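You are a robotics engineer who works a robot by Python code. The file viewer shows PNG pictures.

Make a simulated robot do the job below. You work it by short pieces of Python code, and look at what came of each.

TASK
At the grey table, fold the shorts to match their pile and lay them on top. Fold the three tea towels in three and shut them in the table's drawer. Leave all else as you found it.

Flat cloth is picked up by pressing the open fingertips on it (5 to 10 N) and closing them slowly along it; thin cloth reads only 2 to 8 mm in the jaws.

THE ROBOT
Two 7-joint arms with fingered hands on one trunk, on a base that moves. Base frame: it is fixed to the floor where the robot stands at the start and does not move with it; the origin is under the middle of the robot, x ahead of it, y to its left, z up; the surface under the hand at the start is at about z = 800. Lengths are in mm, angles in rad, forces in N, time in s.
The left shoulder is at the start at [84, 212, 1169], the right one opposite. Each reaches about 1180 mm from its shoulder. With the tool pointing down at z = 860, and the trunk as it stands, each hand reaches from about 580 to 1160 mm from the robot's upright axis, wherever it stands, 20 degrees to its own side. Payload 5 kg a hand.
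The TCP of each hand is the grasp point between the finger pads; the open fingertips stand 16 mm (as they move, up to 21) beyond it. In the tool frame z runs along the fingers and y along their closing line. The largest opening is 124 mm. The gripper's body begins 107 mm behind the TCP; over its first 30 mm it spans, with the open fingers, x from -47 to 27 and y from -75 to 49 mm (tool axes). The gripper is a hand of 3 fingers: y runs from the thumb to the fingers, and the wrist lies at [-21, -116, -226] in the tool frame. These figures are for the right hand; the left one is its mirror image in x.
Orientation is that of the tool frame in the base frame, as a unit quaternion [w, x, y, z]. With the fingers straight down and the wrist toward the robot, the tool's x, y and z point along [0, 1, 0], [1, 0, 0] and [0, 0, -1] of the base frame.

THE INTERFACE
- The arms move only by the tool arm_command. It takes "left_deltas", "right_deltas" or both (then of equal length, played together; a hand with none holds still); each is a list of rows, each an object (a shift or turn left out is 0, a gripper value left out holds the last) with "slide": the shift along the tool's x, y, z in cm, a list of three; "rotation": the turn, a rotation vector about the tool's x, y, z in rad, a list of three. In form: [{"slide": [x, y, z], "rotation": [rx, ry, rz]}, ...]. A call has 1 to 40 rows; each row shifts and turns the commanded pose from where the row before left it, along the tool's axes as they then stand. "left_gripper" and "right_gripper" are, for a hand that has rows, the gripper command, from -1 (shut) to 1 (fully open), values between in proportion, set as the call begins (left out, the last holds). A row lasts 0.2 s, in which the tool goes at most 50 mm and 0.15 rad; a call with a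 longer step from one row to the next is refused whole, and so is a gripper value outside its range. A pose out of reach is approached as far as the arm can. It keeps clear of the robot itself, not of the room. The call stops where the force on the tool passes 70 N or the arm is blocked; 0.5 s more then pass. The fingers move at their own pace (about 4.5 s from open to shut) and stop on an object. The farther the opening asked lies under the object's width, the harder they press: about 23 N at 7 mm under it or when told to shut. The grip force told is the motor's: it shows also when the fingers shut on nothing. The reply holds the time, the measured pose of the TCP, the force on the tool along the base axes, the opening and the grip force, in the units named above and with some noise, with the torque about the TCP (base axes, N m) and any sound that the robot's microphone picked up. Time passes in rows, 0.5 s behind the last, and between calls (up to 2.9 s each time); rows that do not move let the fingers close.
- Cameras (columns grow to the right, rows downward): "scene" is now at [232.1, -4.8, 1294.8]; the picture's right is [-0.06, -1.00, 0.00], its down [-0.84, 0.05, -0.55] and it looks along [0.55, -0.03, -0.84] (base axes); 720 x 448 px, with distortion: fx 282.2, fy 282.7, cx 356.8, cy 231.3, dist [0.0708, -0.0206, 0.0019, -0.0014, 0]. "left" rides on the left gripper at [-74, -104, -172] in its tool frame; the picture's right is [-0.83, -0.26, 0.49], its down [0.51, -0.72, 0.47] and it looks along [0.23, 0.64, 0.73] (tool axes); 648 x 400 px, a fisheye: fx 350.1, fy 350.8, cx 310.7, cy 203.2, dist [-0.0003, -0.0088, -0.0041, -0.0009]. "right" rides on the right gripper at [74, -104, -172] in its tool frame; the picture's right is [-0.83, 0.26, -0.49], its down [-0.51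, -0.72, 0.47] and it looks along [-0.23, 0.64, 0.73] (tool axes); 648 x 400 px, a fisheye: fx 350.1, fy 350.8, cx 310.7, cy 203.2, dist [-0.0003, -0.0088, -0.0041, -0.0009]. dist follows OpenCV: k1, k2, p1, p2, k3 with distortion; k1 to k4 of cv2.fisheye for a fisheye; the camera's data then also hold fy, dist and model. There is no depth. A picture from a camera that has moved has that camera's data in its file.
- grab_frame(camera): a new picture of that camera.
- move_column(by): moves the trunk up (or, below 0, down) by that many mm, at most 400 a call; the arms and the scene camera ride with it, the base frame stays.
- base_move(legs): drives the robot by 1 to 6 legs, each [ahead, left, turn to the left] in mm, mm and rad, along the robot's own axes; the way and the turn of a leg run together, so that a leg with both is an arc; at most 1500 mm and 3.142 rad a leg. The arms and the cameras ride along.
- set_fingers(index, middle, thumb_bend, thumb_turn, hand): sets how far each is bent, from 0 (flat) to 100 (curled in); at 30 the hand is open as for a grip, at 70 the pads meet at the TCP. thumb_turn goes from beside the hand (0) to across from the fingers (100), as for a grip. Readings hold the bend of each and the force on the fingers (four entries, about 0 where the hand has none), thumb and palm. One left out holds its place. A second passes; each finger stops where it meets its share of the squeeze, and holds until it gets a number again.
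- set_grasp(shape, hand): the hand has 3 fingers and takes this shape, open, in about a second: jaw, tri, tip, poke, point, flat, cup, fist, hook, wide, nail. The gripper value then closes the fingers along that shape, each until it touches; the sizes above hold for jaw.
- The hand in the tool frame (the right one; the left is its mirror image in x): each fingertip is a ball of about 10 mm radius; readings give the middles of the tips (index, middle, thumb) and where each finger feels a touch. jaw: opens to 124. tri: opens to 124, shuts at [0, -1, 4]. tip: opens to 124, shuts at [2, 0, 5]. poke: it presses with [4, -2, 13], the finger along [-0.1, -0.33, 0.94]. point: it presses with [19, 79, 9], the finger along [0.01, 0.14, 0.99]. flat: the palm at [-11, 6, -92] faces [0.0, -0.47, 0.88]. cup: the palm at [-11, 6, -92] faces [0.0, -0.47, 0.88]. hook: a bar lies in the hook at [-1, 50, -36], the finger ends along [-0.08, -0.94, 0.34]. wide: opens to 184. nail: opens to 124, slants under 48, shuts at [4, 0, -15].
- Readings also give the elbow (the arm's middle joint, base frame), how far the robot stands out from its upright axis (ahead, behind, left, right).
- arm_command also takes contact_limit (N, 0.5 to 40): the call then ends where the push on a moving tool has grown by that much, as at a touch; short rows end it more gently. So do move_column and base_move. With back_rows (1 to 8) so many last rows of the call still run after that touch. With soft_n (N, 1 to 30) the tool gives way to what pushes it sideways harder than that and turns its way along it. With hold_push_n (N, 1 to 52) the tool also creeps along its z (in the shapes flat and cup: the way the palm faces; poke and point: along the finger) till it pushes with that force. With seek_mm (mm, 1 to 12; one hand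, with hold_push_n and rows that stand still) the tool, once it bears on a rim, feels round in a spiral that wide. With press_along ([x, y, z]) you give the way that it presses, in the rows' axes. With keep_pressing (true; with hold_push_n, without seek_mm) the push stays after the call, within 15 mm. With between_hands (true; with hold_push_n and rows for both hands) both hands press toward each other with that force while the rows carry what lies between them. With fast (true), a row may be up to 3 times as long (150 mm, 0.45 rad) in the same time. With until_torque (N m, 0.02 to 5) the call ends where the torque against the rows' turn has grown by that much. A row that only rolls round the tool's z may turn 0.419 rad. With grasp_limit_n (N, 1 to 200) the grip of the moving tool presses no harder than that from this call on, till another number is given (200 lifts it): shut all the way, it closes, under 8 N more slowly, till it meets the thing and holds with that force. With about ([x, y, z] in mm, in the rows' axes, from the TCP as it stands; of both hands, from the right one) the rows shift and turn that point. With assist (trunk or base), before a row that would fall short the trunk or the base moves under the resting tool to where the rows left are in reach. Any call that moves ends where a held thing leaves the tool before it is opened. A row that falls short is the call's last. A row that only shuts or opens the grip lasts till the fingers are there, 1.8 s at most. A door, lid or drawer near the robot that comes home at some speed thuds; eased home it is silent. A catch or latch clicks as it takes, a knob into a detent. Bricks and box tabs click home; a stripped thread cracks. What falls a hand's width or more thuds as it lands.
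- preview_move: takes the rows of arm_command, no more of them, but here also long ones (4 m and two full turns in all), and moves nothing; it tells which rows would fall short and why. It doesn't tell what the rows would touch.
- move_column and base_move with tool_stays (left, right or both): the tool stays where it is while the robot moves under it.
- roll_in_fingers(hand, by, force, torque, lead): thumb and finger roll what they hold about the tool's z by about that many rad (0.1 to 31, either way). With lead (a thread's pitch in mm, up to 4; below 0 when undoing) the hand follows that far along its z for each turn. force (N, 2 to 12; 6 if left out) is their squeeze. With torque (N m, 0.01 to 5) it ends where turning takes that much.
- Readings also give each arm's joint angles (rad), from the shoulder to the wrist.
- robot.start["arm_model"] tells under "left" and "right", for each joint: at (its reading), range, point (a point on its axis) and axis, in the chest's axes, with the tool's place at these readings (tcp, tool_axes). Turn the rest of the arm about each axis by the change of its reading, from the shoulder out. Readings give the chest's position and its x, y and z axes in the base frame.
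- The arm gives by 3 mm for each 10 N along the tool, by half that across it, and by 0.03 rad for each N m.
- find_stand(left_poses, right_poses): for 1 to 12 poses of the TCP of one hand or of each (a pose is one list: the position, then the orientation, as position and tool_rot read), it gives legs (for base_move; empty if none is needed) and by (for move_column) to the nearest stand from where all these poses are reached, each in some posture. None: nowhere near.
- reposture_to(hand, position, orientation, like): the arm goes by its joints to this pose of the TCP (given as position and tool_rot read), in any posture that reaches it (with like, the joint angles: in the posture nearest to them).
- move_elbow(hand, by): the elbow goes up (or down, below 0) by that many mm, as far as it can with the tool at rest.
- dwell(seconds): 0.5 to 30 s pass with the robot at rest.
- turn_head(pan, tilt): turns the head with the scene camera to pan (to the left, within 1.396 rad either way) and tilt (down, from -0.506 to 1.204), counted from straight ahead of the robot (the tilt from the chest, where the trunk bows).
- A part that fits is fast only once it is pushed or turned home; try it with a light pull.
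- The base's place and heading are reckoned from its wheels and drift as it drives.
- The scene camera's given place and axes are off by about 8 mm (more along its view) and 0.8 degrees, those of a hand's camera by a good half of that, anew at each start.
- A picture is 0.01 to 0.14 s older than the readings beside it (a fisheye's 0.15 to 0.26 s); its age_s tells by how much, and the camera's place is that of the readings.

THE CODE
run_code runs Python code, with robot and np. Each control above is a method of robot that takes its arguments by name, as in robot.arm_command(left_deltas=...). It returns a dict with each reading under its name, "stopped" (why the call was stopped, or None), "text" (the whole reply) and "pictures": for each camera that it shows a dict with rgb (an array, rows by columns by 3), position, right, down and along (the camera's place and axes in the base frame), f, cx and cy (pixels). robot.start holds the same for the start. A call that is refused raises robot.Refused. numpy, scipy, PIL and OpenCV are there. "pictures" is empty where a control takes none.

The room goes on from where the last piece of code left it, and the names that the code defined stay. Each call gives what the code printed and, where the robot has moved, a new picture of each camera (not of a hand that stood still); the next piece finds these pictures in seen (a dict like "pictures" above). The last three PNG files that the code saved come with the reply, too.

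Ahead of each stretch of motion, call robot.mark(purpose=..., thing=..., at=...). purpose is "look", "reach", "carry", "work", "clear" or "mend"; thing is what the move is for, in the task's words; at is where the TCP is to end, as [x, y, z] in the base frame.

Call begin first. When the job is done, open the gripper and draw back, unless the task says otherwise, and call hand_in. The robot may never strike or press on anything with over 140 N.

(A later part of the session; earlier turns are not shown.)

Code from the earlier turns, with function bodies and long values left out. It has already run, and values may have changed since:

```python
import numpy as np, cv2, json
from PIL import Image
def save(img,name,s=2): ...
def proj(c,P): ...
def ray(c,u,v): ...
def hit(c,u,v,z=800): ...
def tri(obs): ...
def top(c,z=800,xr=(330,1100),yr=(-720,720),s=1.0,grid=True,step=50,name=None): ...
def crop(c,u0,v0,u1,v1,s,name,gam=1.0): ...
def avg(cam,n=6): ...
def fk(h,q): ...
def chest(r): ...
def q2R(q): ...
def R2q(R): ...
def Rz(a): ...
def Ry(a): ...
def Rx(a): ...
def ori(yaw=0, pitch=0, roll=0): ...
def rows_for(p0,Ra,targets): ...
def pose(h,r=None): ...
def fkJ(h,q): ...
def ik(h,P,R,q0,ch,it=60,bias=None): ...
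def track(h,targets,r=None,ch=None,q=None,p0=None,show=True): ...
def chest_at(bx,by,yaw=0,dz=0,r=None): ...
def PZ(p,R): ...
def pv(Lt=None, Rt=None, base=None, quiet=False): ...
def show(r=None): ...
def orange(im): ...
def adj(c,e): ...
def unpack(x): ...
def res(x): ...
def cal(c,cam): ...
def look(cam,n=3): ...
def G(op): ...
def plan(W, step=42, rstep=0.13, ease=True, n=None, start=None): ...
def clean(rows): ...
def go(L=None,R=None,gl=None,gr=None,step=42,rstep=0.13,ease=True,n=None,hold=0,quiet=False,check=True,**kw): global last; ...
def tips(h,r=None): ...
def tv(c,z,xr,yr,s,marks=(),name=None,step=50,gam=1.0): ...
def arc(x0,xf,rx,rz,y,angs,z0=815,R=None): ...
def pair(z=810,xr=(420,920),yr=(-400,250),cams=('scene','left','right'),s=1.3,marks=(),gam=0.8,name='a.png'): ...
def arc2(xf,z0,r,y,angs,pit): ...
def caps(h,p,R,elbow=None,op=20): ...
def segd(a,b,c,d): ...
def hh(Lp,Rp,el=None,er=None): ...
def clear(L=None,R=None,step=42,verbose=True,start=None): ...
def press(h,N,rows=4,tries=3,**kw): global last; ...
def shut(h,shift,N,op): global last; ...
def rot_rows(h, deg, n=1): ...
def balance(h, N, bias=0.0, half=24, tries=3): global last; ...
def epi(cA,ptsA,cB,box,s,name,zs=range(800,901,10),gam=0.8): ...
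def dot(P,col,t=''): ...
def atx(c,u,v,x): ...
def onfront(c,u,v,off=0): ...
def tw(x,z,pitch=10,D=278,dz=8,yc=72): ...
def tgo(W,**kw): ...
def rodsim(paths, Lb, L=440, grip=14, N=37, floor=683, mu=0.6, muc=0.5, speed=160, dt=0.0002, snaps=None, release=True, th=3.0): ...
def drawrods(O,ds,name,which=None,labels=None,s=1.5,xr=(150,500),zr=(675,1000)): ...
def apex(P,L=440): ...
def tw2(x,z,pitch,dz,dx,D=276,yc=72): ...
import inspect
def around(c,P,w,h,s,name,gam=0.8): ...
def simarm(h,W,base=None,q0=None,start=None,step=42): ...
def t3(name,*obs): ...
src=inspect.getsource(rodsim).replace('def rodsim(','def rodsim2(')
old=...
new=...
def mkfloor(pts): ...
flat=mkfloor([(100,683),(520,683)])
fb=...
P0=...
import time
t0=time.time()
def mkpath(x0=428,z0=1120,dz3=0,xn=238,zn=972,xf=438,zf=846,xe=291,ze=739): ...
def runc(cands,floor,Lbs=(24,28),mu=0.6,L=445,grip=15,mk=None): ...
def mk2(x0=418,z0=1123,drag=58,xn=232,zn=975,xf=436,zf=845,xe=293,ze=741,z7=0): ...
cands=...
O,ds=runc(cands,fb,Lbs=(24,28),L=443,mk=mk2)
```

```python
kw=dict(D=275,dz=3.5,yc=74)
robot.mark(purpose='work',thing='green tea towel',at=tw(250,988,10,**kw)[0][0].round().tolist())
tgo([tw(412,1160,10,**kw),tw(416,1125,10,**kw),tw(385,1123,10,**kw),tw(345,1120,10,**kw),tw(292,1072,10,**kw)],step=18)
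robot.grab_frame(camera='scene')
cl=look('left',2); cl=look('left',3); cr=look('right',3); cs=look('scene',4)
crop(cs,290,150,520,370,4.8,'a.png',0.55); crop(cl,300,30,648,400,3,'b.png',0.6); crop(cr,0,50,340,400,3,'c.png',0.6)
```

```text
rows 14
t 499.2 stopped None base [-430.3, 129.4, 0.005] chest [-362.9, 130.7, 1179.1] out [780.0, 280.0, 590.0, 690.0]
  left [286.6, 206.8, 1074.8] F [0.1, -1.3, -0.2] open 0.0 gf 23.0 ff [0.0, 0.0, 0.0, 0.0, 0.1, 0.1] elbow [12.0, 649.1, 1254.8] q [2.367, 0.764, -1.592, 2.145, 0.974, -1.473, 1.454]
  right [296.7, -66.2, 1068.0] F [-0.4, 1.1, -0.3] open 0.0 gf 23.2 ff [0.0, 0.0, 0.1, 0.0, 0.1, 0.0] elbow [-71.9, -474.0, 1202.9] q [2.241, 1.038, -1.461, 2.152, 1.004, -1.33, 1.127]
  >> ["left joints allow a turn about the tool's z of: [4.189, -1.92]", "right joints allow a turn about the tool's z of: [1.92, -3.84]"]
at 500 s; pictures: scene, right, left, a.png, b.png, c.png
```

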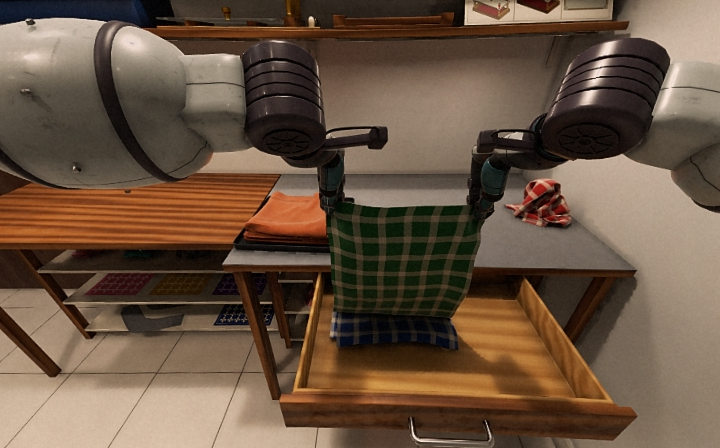

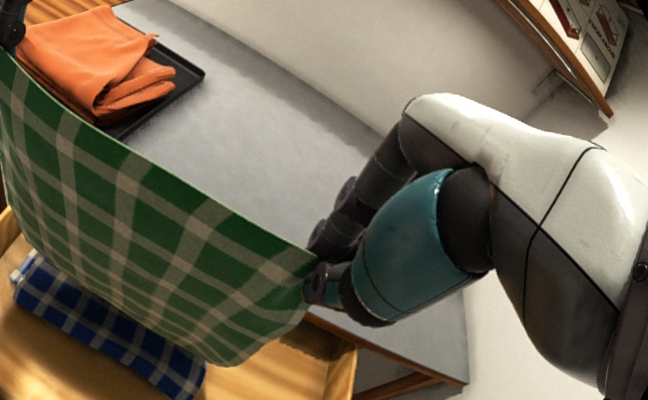

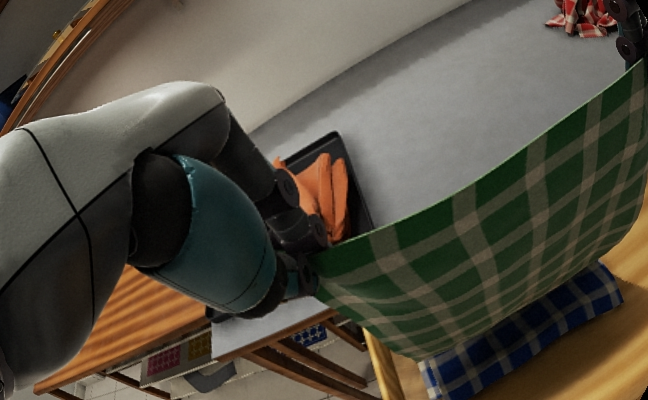

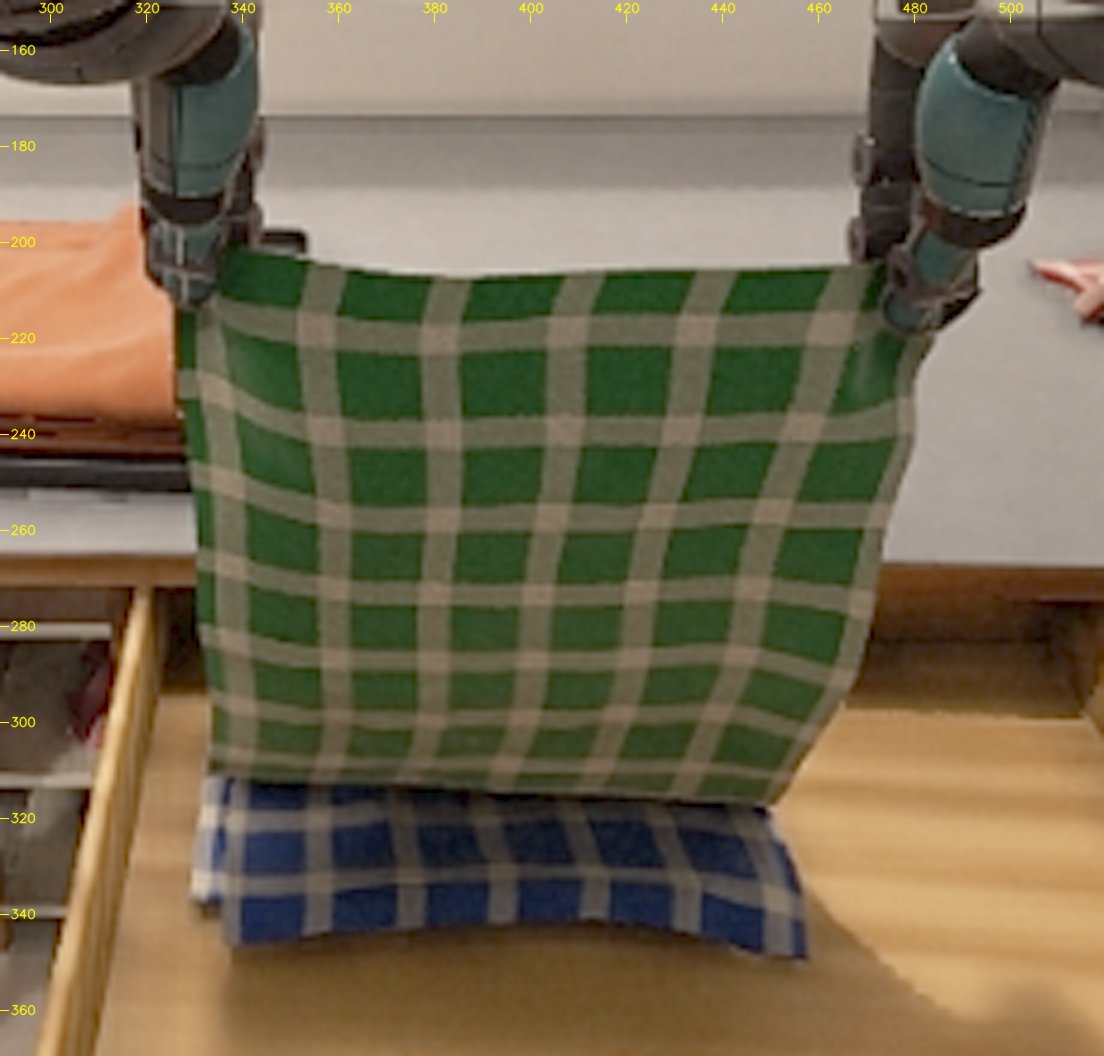

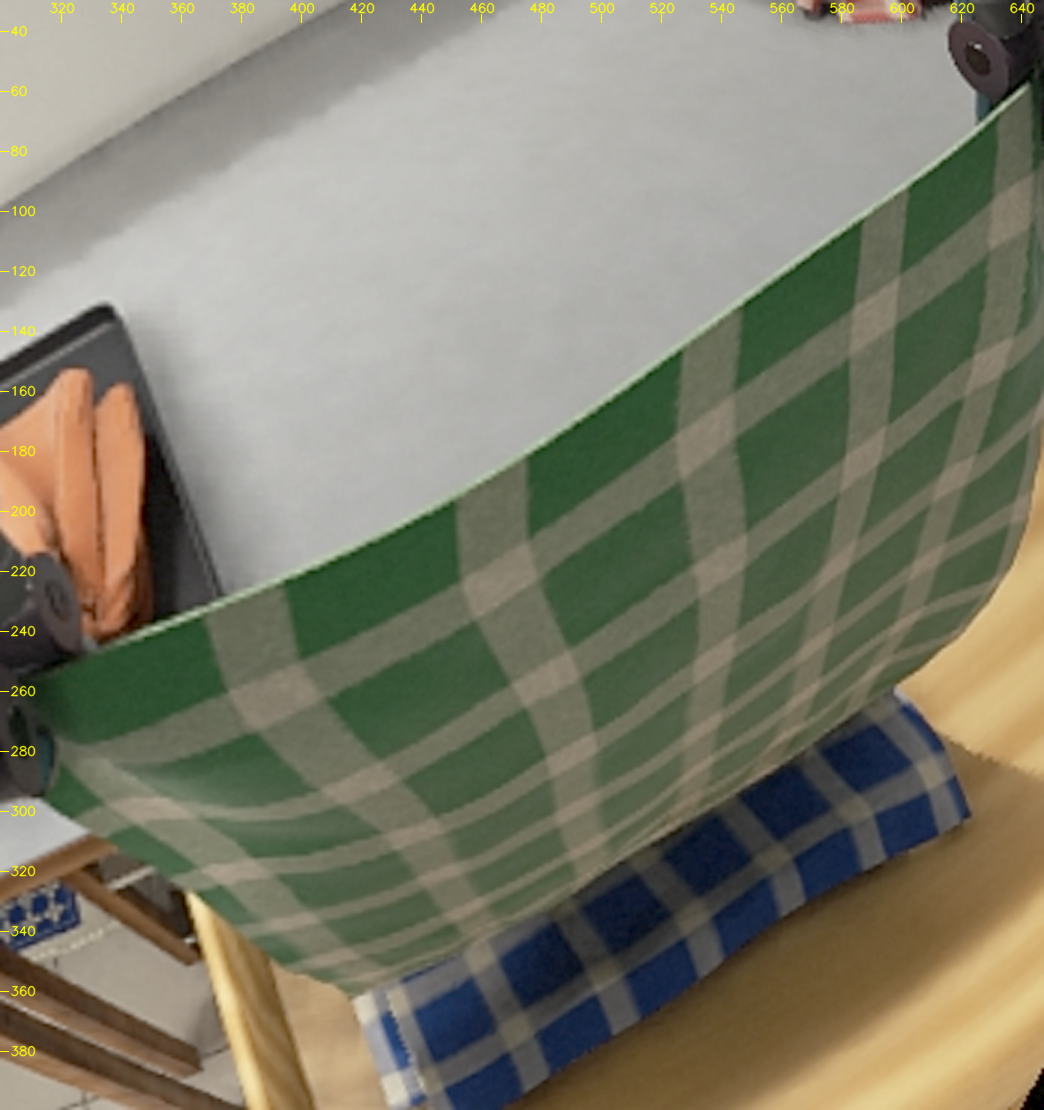

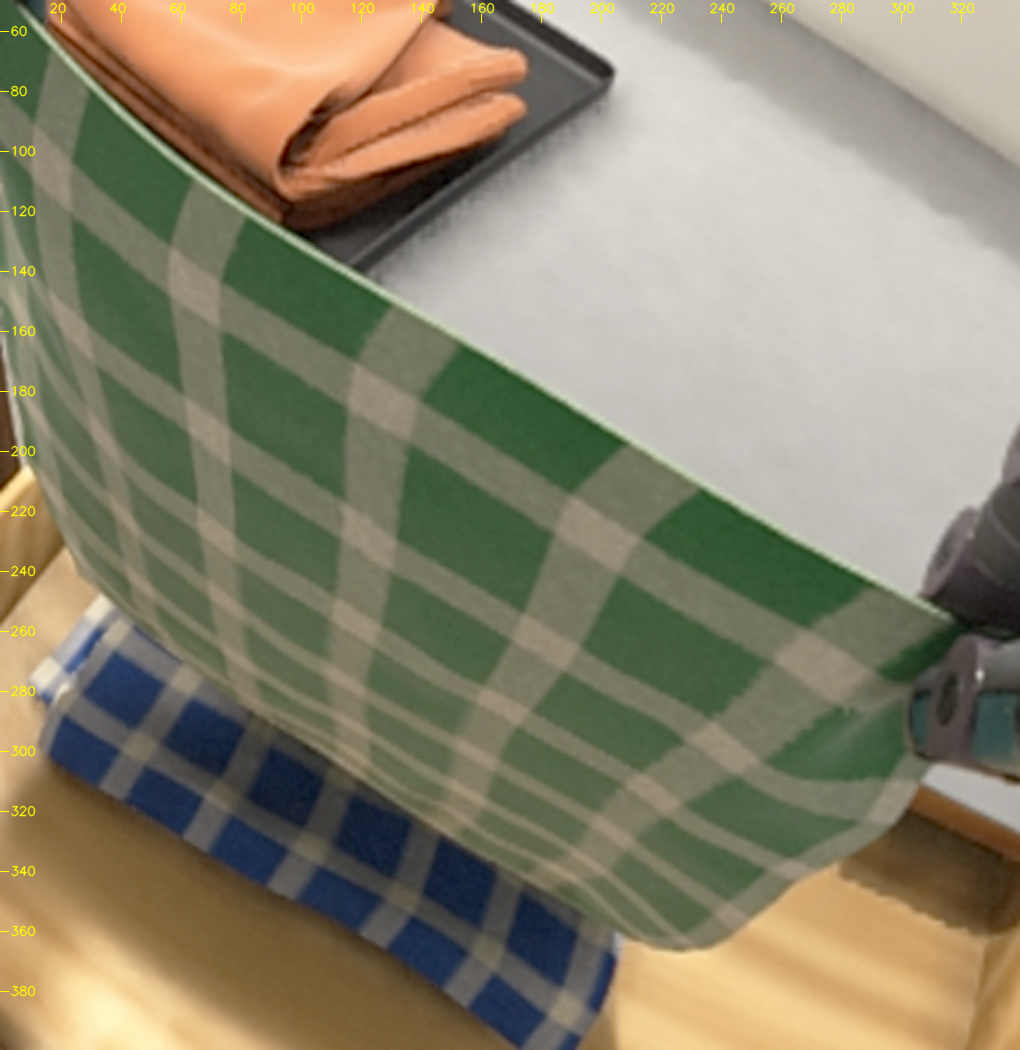

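```python
for nm,obs in {
'r1c3':((cs,(407.5,218)),(cl,(535,175)),(cr,(128,184))),
'r3c3':((cs,(404,257)),(cl,(538,248)),(cr,(117,258))),
'r4c3':((cs,(401,273.5)),(cl,(535,269)),(cr,(116,280))),
'r5c3':((cs,(399.5,287.5)),(cl,(533,284)),(cr,(117,292))),
'r6c3':((cs,(398,299.5)),(cl,(530,294))),
'r4c5':((cs,(446,272)),(cl,(606,214)),(cr,(205,329))),
'r5c5':((cs,(443.5,286)),(cl,(595,234)),(cr,(194,338))),
'r4c0':((cs,(337.5,268)),(cl,(398,333))),
'r5c0':((cs,(338,283)),(cl,(409,345))),
'r6c0':((cs,(339,297)),(cl,(419,353)))}.items(): t3(nm,*obs)
for uv in ((339,309.5),(395,310.5),(432,311),(339,311.5),(395,314.5),(450,317)): 
    print(uv,[tuple(int(v) for v in hit(cs,uv[0],uv[1]+4,z)) for z in (780,750,720)])
O,ds=rodsim2([np.array([(416,1150,10),(416,1125,10),(385,1123,10),(345,1120,10),(292,1072,10),(292,1072,10)],float)]*2,[24,28],L=443,grip=15,floor=fb,release=False)
for b in range(2):
    P=O[-1,b]; s=np.linspace(0,443,len(P)); print([(si,int(np.interp(si,s,P[:,0])),int(np.interp(si,s,P[:,1]))) for si in (33,133,183,233,283,333,383,443)])
```

```text
r1c3 [ 292.   61. 1049.] [3.1, 2.9, 1.9]
r3c3 [299.  59. 946.] [2.5, 3.5, 1.8]
r4c3 [307.  59. 891.] [3.1, 4.7, 1.7]
r5c3 [316.  58. 839.] [3.2, 4.6, 1.9]
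r6c3 [331.  56. 780.] [3.8, 3.8]
r4c5 [311. -41. 897.] [3.1, 4.4, 2.4]
r5c5 [321. -43. 843.] [0.9, 5.5, 4.7]
r4c0 [317. 209. 891.] [0.8, 0.8]
r5c0 [319. 211. 841.] [1.7, 1.7]
r6c0 [325. 212. 787.] [2.4, 2.4]
(339, 309.5) [(290, 206, 780), (316, 210, 750), (341, 214, 720)]
(395, 310.5) [(294, 69, 780), (320, 65, 750), (346, 62, 720)]
(432, 311) [(298, -20, 780), (324, -28, 750), (350, -37, 720)]
(339, 311.5) [(284, 205, 780), (309, 209, 750), (335, 214, 720)]
(395, 314.5) [(282, 69, 780), (307, 66, 750), (332, 63, 720)]
(450, 317) [(282, -59, 780), (308, -70, 750), (333, -80, 720)]
[(33, 293, 1051), (133, 302, 951), (183, 307, 902), (233, 314, 852), (283, 324, 803), (333, 338, 756), (383, 366, 715), (443, 421, 692)]
[(33, 293, 1051), (133, 302, 951), (183, 307, 901), (233, 314, 852), (283, 323, 803), (333, 339, 756), (383, 368, 716), (443, 421, 690)]
at 500 s; pictures: none, as the robot has not moved
```

```python
tgo([tw(255,1020,10,**kw),tw(234,978,10,**kw),tw(310,960,8,**kw),tw(386,914,4,**kw),tw(426,879,0,**kw),tw(439,848,2,**kw)],step=20)
robot.grab_frame(camera='scene')
cl=look('left',2); cl=look('left',3); cr=look('right',3); cs=look('scene',4)
crop(cs,290,200,520,370,4.8,'a.png',0.55); crop(cl,280,30,648,400,3,'b.png',0.6); crop(cr,0,30,360,400,3,'c.png',0.6)
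```

```text
rows 20
t 504.2 stopped None base [-430.3, 129.4, 0.005] chest [-362.9, 130.7, 1178.6] out [930.0, 280.0, 540.0, 610.0]
  left [432.5, 215.0, 850.2] F [-0.2, -2.2, 0.0] open 0.0 gf 22.9 ff [0.0, 0.1, 0.1, 0.0, 0.0, 0.1] elbow [64.1, 590.1, 1153.2] q [2.107, 0.611, -1.742, 1.667, 0.873, -1.141, 1.304]
  right [443.6, -59.9, 844.0] F [-0.4, 1.9, -0.2] open 0.0 gf 22.8 ff [0.1, 0.0, 0.1, 0.0, 0.0, 0.0] elbow [11.0, -398.0, 1119.9] q [1.997, 0.803, -1.599, 1.66, 0.902, -1.03, 1.019]
  >> ["left joints allow a turn about the tool's z of: [3.491, -2.269]", "right joints allow a turn about the tool's z of: [2.443, -3.316]"]
at 505 s; pictures: scene, right, left, a.png, b.png, c.png
```

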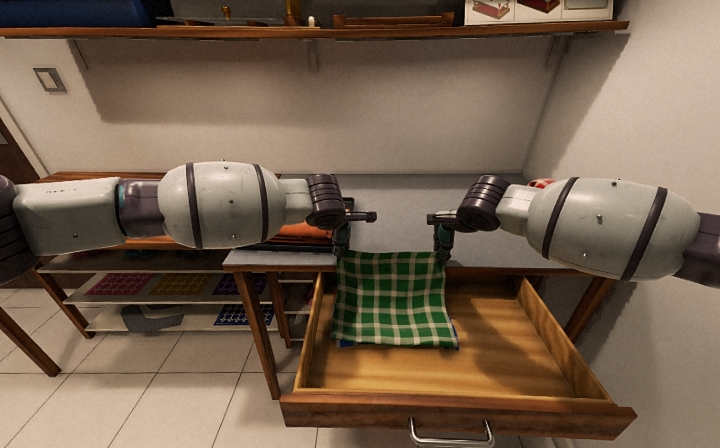

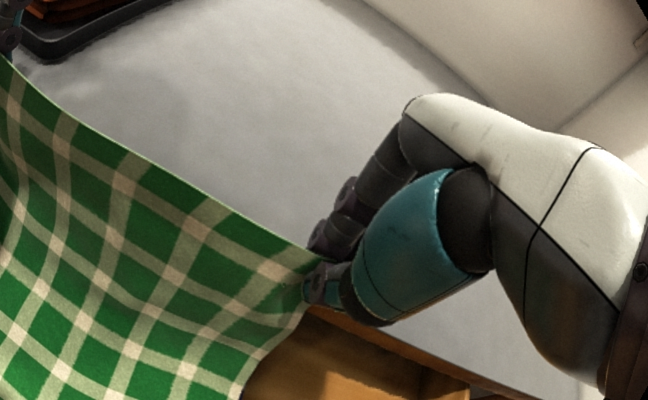

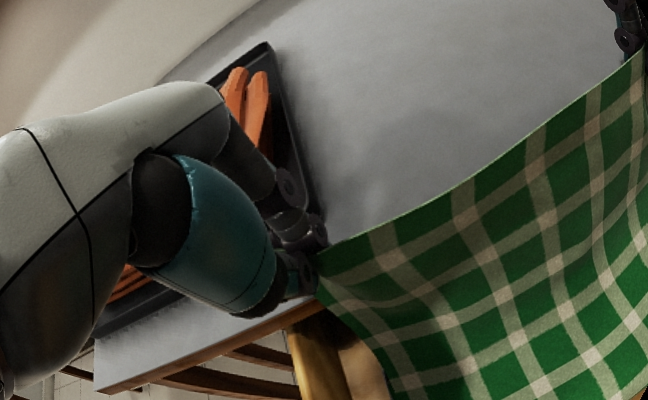

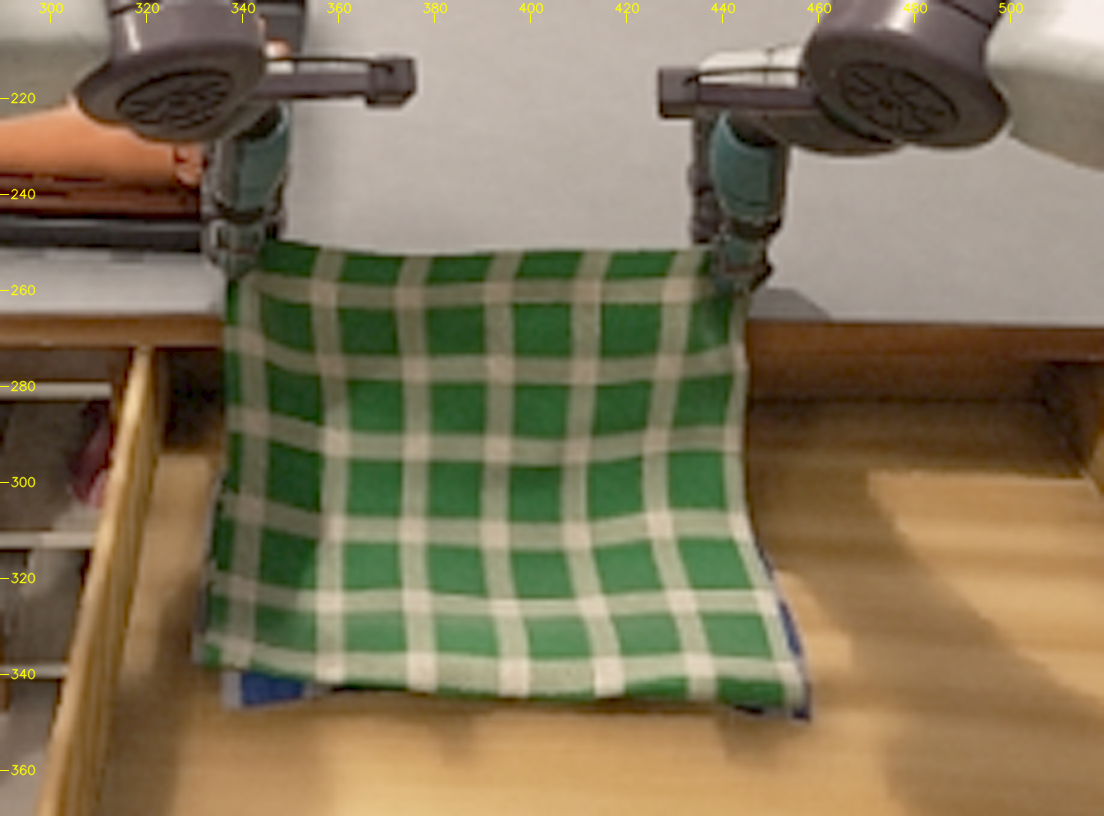

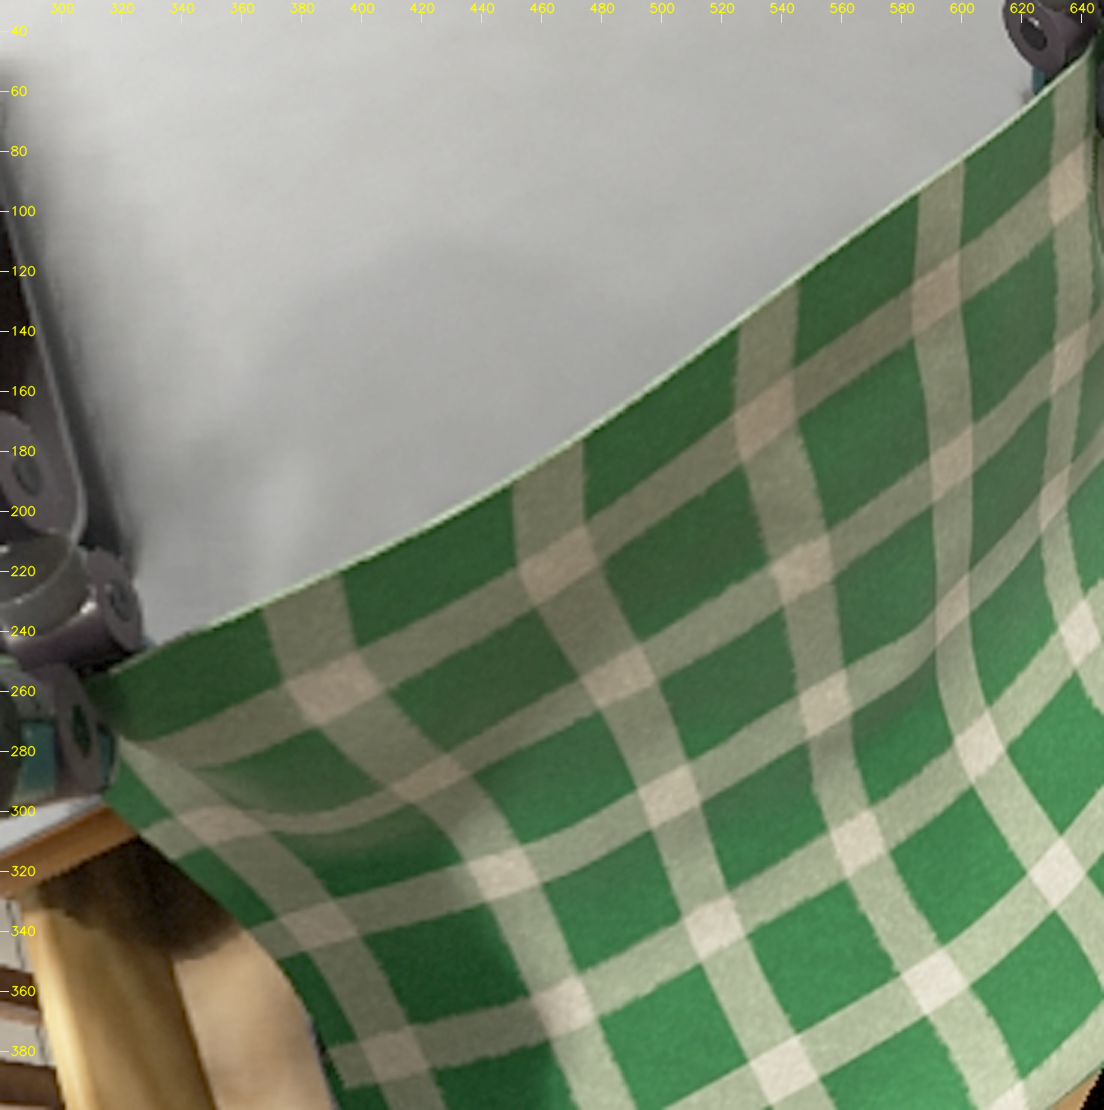

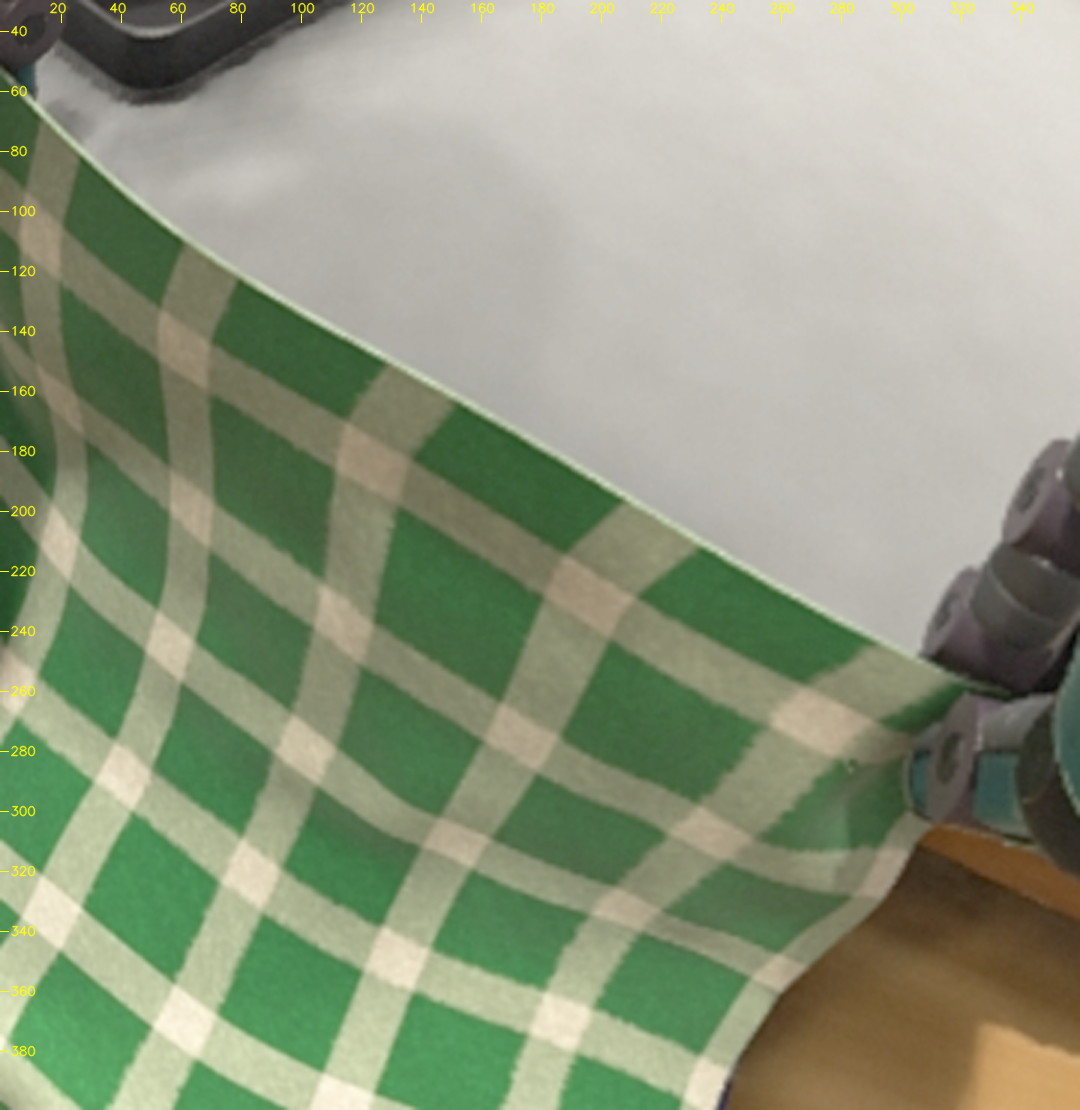

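```python
for nm,obs in {
'r1c3':((cl,(535,168)),(cr,(123,183))),'r2c3':((cl,(547,220)),(cr,(114,238))),'r3c3':((cl,(555,265)),(cr,(101,281))),'r4c3':((cl,(565,311)),(cr,(83,321))),'r5c3':((cl,(591,357)),(cr,(61,368))),
'r3c1':((cl,(449,321)),(cr,(19,210))),'r4c1':((cl,(466,366)),(cr,(3,256))),'r3c5':((cl,(631,198)),(cr,(210,332))),'r4c5':((cl,(639,239)),(cr,(186,370)))}.items(): t3(nm,*obs)
for uv in ((340,336),(358,338.5),(397,340),(435,338.5),(340,339.5),(358,342),(397,345),(435,345.5),(453,346.5)): print(uv,hit(cs,uv[0],uv[1]+4,718).round())
pth=[(416,1150,10),(416,1125,10),(385,1123,10),(345,1120,10),(292,1072,10),(255,1020,10),(234,978,10),(310,960,8),(386,914,4),(426,879,0),(439,848,2)]
tails={'a':[(422,821,7),(373,785,16),(322,755,24),(295,742,28)],'b':[(430,815,6),(380,780,16),(326,753,24),(298,741,28)],'c':[(434,826,6),(380,790,16),(326,757,24),(298,741,28)]}
O,ds=rodsim2([np.array(pth+t,float) for t in tails.values() for _ in (0,1)],[24,28]*3,L=445,grip=15,floor=fb)
for b in range(6):
    s=np.linspace(0,445,O.shape[2]); P=O[len(pth)-1,b]
    if b<2: print([(si,int(np.interp(si,s,P[:,0])),int(np.interp(si,s,P[:,1]))) for si in (33,83,133,183,233,283,333)])
    P=O[-1,b]; a=apex(P,445); print('top',P[0].round(),'far',np.round(a[0]),'near',np.round(a[1]),'hem',P[-1].round())
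```

```text
r1c3 [432.  69. 836.] [0.4, 0.4]
r2c3 [421.  65. 784.] [0.3, 0.3]
r3c3 [402.  65. 737.] [0.5, 0.5]
r4c3 [370.  67. 700.] [0.0, 0.0]
r5c3 [322.  63. 700.] [0.8, 0.8]
r3c1 [405. 161. 739.] [0.6, 0.6]
r4c1 [370. 165. 700.] [0.6, 0.6]
r3c5 [412. -32. 737.] [0.9, 0.9]
r4c5 [382. -31. 705.] [1.4, 1.4]
(340, 336) [261. 203. 718.]
(358, 338.5) [257. 158. 718.]
(397, 340) [258.  63. 718.]
(435, 338.5) [268. -30. 718.]
(340, 339.5) [252. 202. 718.]
(358, 342) [247. 158. 718.]
(397, 345) [244.  64. 718.]
(435, 345.5) [249. -27. 718.]
(453, 346.5) [249. -69. 718.]
[(33, 435, 827), (83, 429, 778), (133, 419, 729), (183, 382, 701), (233, 333, 700), (283, 289, 719), (333, 317, 698)]
top [271. 717.] far [150. 407.] near [292. 282.] hem [427. 691.]
[(33, 436, 827), (83, 425, 779), (133, 409, 732), (183, 374, 700), (233, 327, 707), (283, 285, 720), (333, 318, 697)]
top [274. 723.] far [143. 399.] near [285. 274.] hem [428. 694.]
top [273. 718.] far [150. 408.] near [292. 282.] hem [427. 691.]
top [280. 725.] far [141. 402.] near [285. 275.] hem [428. 694.]
top [272. 718.] far [150. 407.] near [292. 282.] hem [427. 691.]
top [280. 725.] far [142. 402.] near [285. 275.] hem [428. 694.]
at 505 s; pictures: none, as the robot has not moved
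```

```python
robot.mark(purpose='work',thing='green tea towel',at=tw(298,742,28,**kw)[0][0].round().tolist())
kw2=dict(D=274,dz=1,yc=74)
tgo([tw(428,817,6,**kw),tw(378,782,16,**kw),tw(325,755,24,**kw2),tw(298,742,28,**kw2)],step=18)
o=pair(z=718,xr=(100,560),yr=(-330,320),s=1.1,name='a.png')
Image.fromarray(np.vstack([np.hstack([o['left']['rgb'],o['right']['rgb']])])).save('b.png')
```

```text
rows 12
t 507.5 stopped None base [-430.3, 129.5, 0.005] chest [-362.8, 130.8, 1177.8] out [770.0, 280.0, 590.0, 680.0]
  left [293.5, 208.7, 743.4] F [0.5, -2.4, -0.2] open 0.0 gf 23.5 ff [0.0, 0.0, 0.0, 0.0, 0.0, 0.0] elbow [14.0, 632.8, 1039.9] q [1.82, 0.717, -1.885, 2.084, -0.077, -1.389, 1.838]
  right [304.2, -66.0, 741.6] F [-0.3, 2.0, -0.3] open 0.0 gf 23.2 ff [0.0, 0.1, 0.0, 0.0, 0.1, 0.1] elbow [-99.0, -467.2, 1025.1] q [1.607, 1.016, -1.625, 2.093, -0.154, -1.054, 1.658]
  >> ["left joints allow a turn about the tool's z of: [1.571, -1.047]", "right joints allow a turn about the tool's z of: [1.745, -1.396]"]
at 508 s; pictures: scene, right, left, a.png, b.png
```

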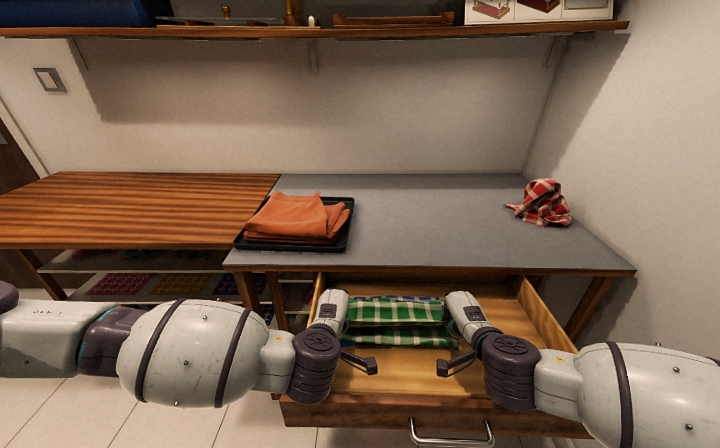

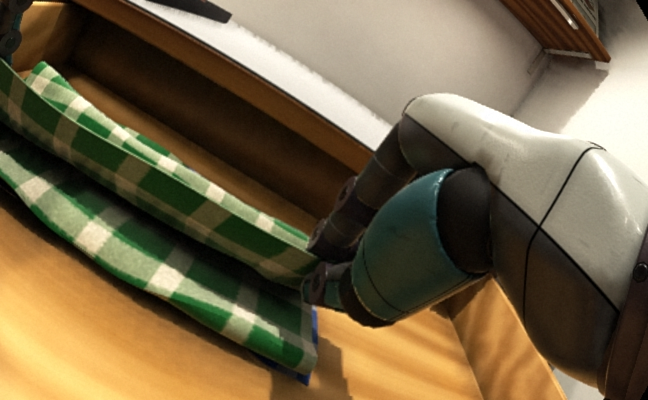

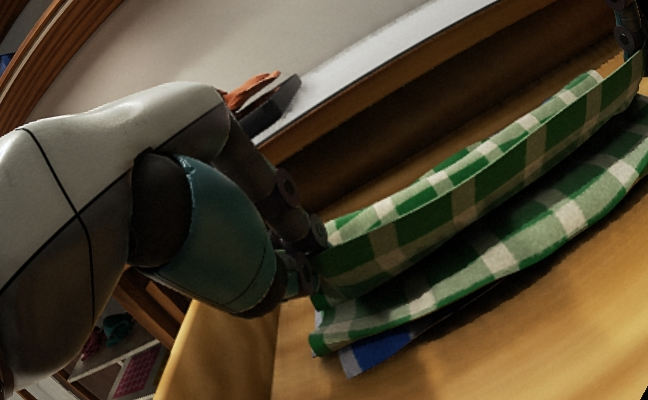

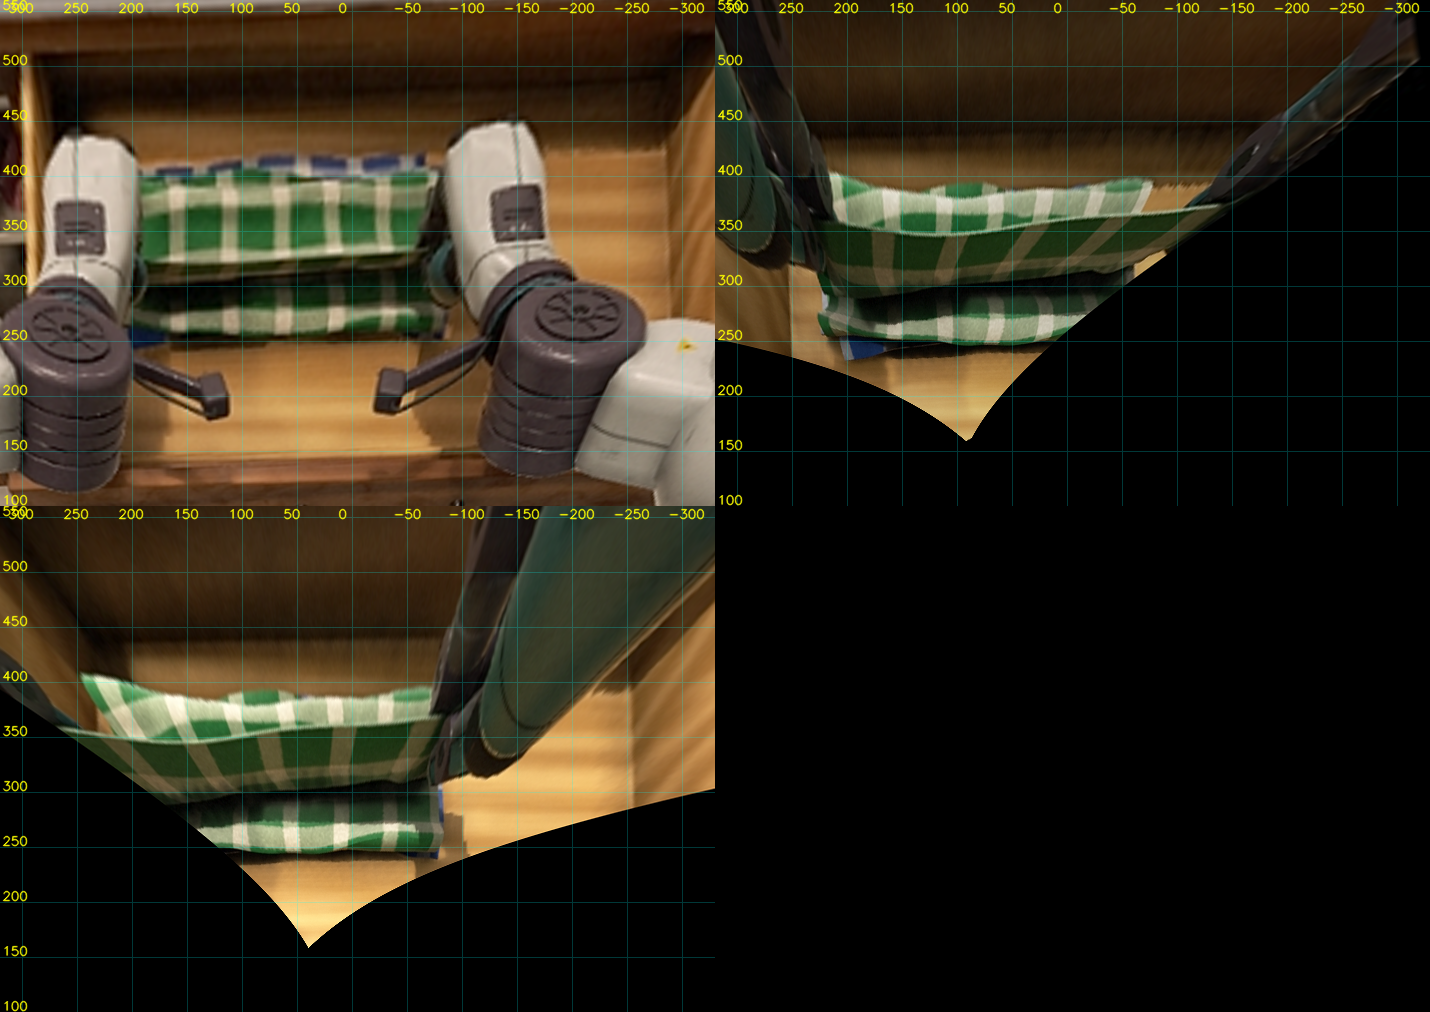

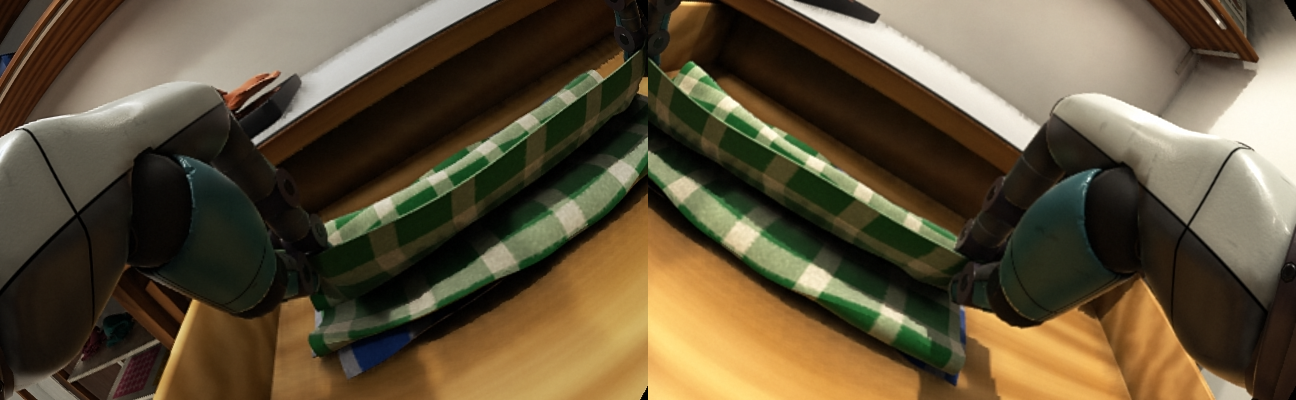

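```python
cl,cr,cs=o['left'],o['right'],o['scene']
crop(cl,290,40,648,390,3,'a.png',0.6); crop(cr,0,40,358,390,3,'b.png',0.6); crop(cs,335,280,470,360,8,'c.png',0.7)
```

```text
at 508 s; pictures: a.png, b.png, c.png
```

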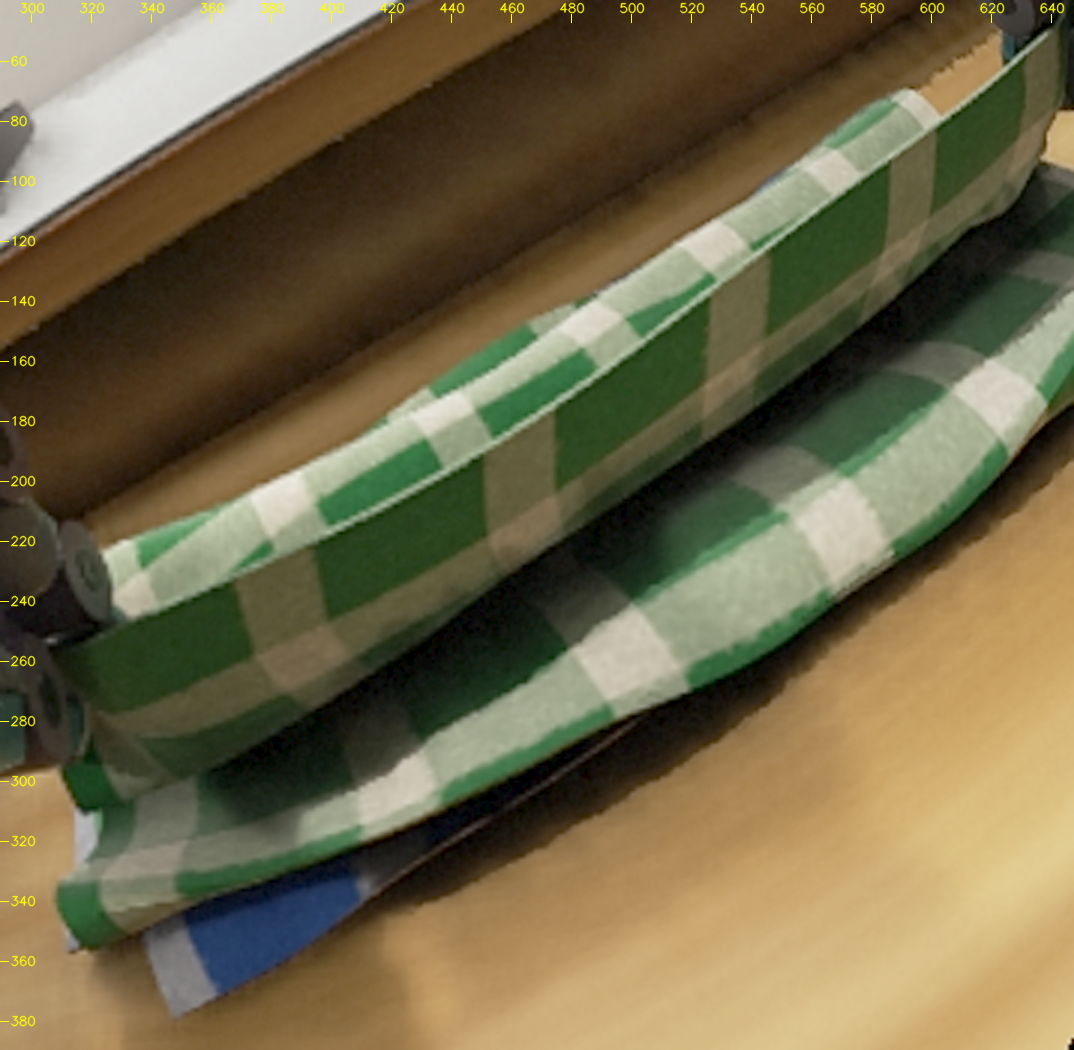

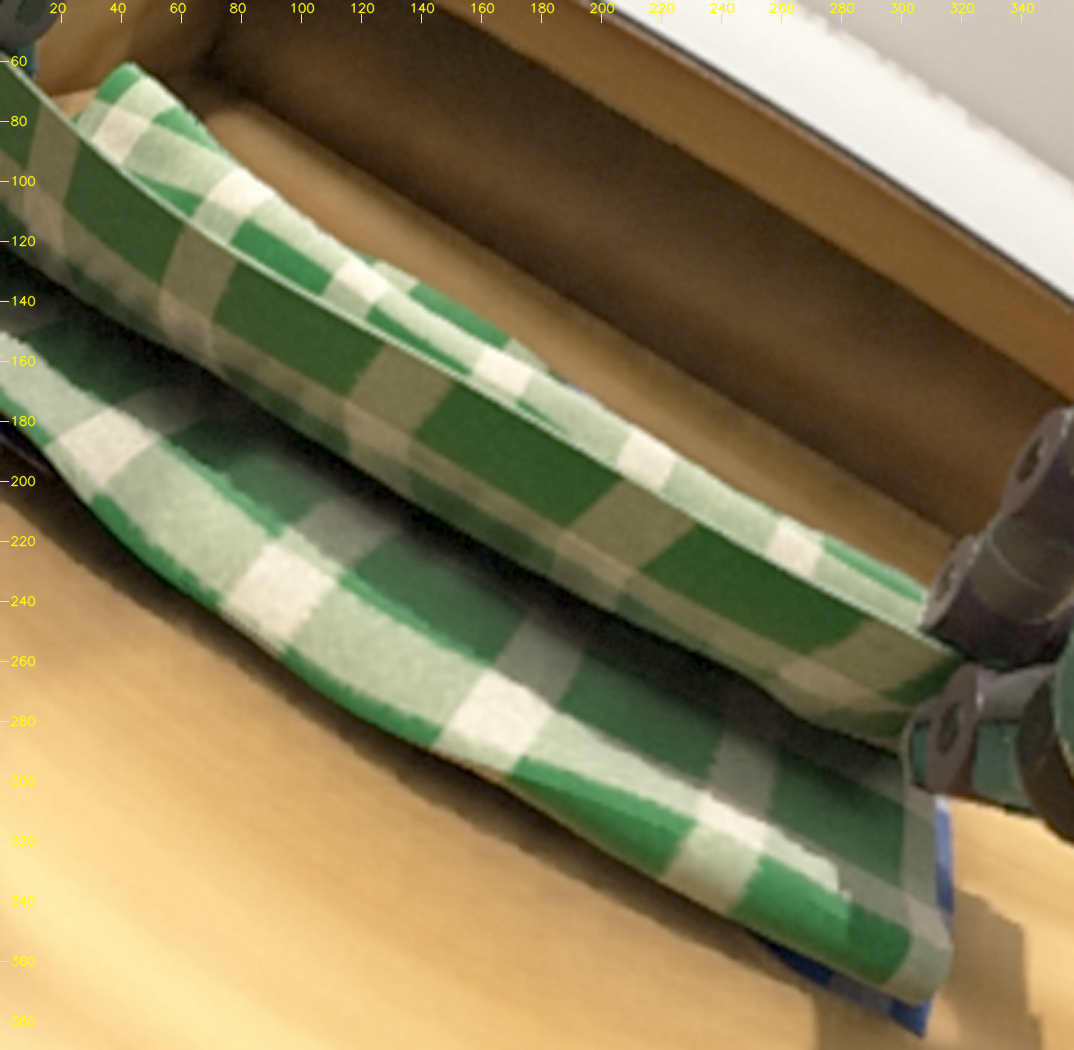

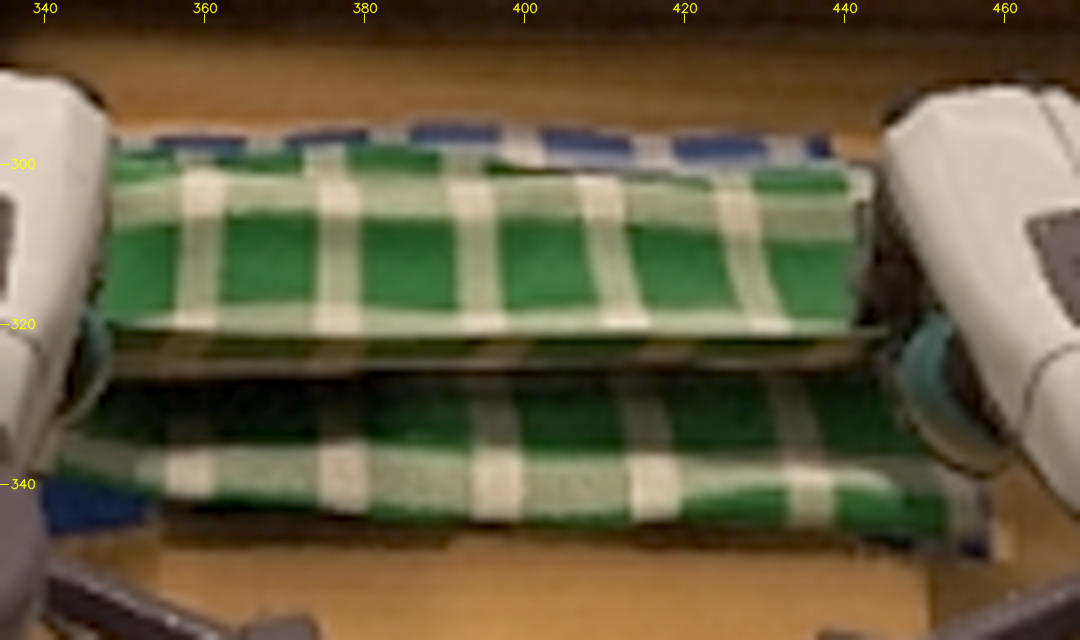

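```python
for nm,obs in {
'r6c2':((cl,(499,260)),(cr,(34,191))),'r6c3':((cl,(569,218)),(cr,(92,236))),'r6c4':((cl,(622,173)),(cr,(165,279))),
'r3c0':((cl,(333,237)),(cr,(40,85))),'r3c1':((cl,(384,207)),(cr,(78,105))),'r3c2':((cl,(437,178)),(cr,(119,133))),'r3c3':((cl,(487,147)),(cr,(166,163))),'r3c4':((cl,(527,122)),(cr,(215,191))),'r3c5':((cl,(566,97)),(cr,(264,221))),
'r1c2':((cl,(464,218)),(cr,(62,146))),'r1c3':((cl,(533,169)),(cr,(126,187))),'r1c4':((cl,(590,124)),(cr,(196,229))),
'edge3':((cl,(535,130)),(cr,(138,158)))}.items(): t3(nm,*obs)
for uv,c in (((320,355),cl),((430,311),cl),((505,277),cl),((577,230),cl),((158,294),cr),((235,340),cr),((305,374),cr)): print(uv,hit(c,*uv,707).round())
```

```text
r6c2 [272. 109. 706.] [0.9, 0.9]
r6c3 [271.  61. 706.] [0.5, 0.5]
r6c4 [274.  12. 707.] [0.7, 0.7]
r3c0 [370. 207. 716.] [2.4, 2.4]
r3c1 [375. 160. 717.] [0.6, 0.6]
r3c2 [377. 112. 715.] [0.3, 0.3]
r3c3 [379.  63. 715.] [0.6, 0.6]
r3c4 [388.  17. 712.] [0.3, 0.3]
r3c5 [388. -31. 712.] [0.1, 0.1]
r1c2 [300. 115. 725.] [0.2, 0.2]
r1c3 [303.  62. 726.] [0.6, 0.6]
r1c4 [301.  11. 730.] [1.6, 1.6]
edge3 [291.  58. 754.] [0.8, 0.8]
(320, 355) [266. 226. 707.]
(430, 311) [263. 155. 707.]
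(505, 277) [259. 112. 707.]
(577, 230) [260.  63. 707.]
(158, 294) [260.  11. 707.]
(235, 340) [258. -37. 707.]
(305, 374) [257. -82. 707.]
at 508 s; pictures: none, as the robot has not moved
```

```python
Ro=ori(2.3,28)
robot.mark(purpose='clear',thing='green tea towel',at=[255,-72,815])
go(L=[(np.array([290,208.5,742.]),Ro)],R=[(np.array([299,-66,740.]),Ro)],gl=G(28),gr=G(28),n=5,quiet=True)
go(L=[(np.array([272,209,755.]),Ro),(np.array([245,212,815.]),Ro)],R=[(np.array([282,-67,753.]),Ro),(np.array([258,-72,815.]),Ro)],step=20)
o=pair(z=713,xr=(100,560),yr=(-330,320),s=1.1,name='a.png')
cl,cr,cs=o['left'],o['right'],o['scene']
crop(cl,330,90,648,390,3.3,'b.png',0.7); crop(cr,0,90,318,390,3.3,'c.png',0.7)
```

```text
rows 7
t 510.8 stopped None base [-430.3, 129.4, 0.005] chest [-363.1, 131.1, 1178.9] out [740.0, 280.0, 600.0, 700.0]
  left [245.4, 212.0, 816.4] F [0.2, -0.1, -0.4] open 28.8 gf 0.0 ff [0.0, 0.0, 0.1, 0.0, 0.0, 0.1] elbow [6.9, 653.1, 1072.0] q [1.892, 0.771, -1.859, 2.278, 0.0, -1.518, 1.785]
  right [257.8, -71.9, 815.6] F [-0.3, -0.2, -0.4] open 30.0 gf 0.0 ff [0.1, 0.0, 0.0, 0.0, 0.0, 0.0] elbow [-126.9, -493.9, 1060.0] q [1.669, 1.117, -1.599, 2.288, -0.052, -1.141, 1.59]
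  >> ["left joints allow a turn about the tool's z of: [1.571, -0.698]", "right joints allow a turn about the tool's z of: [1.571, -1.222]"]
at 511 s; pictures: scene, right, left, a.png, b.png, c.png
```

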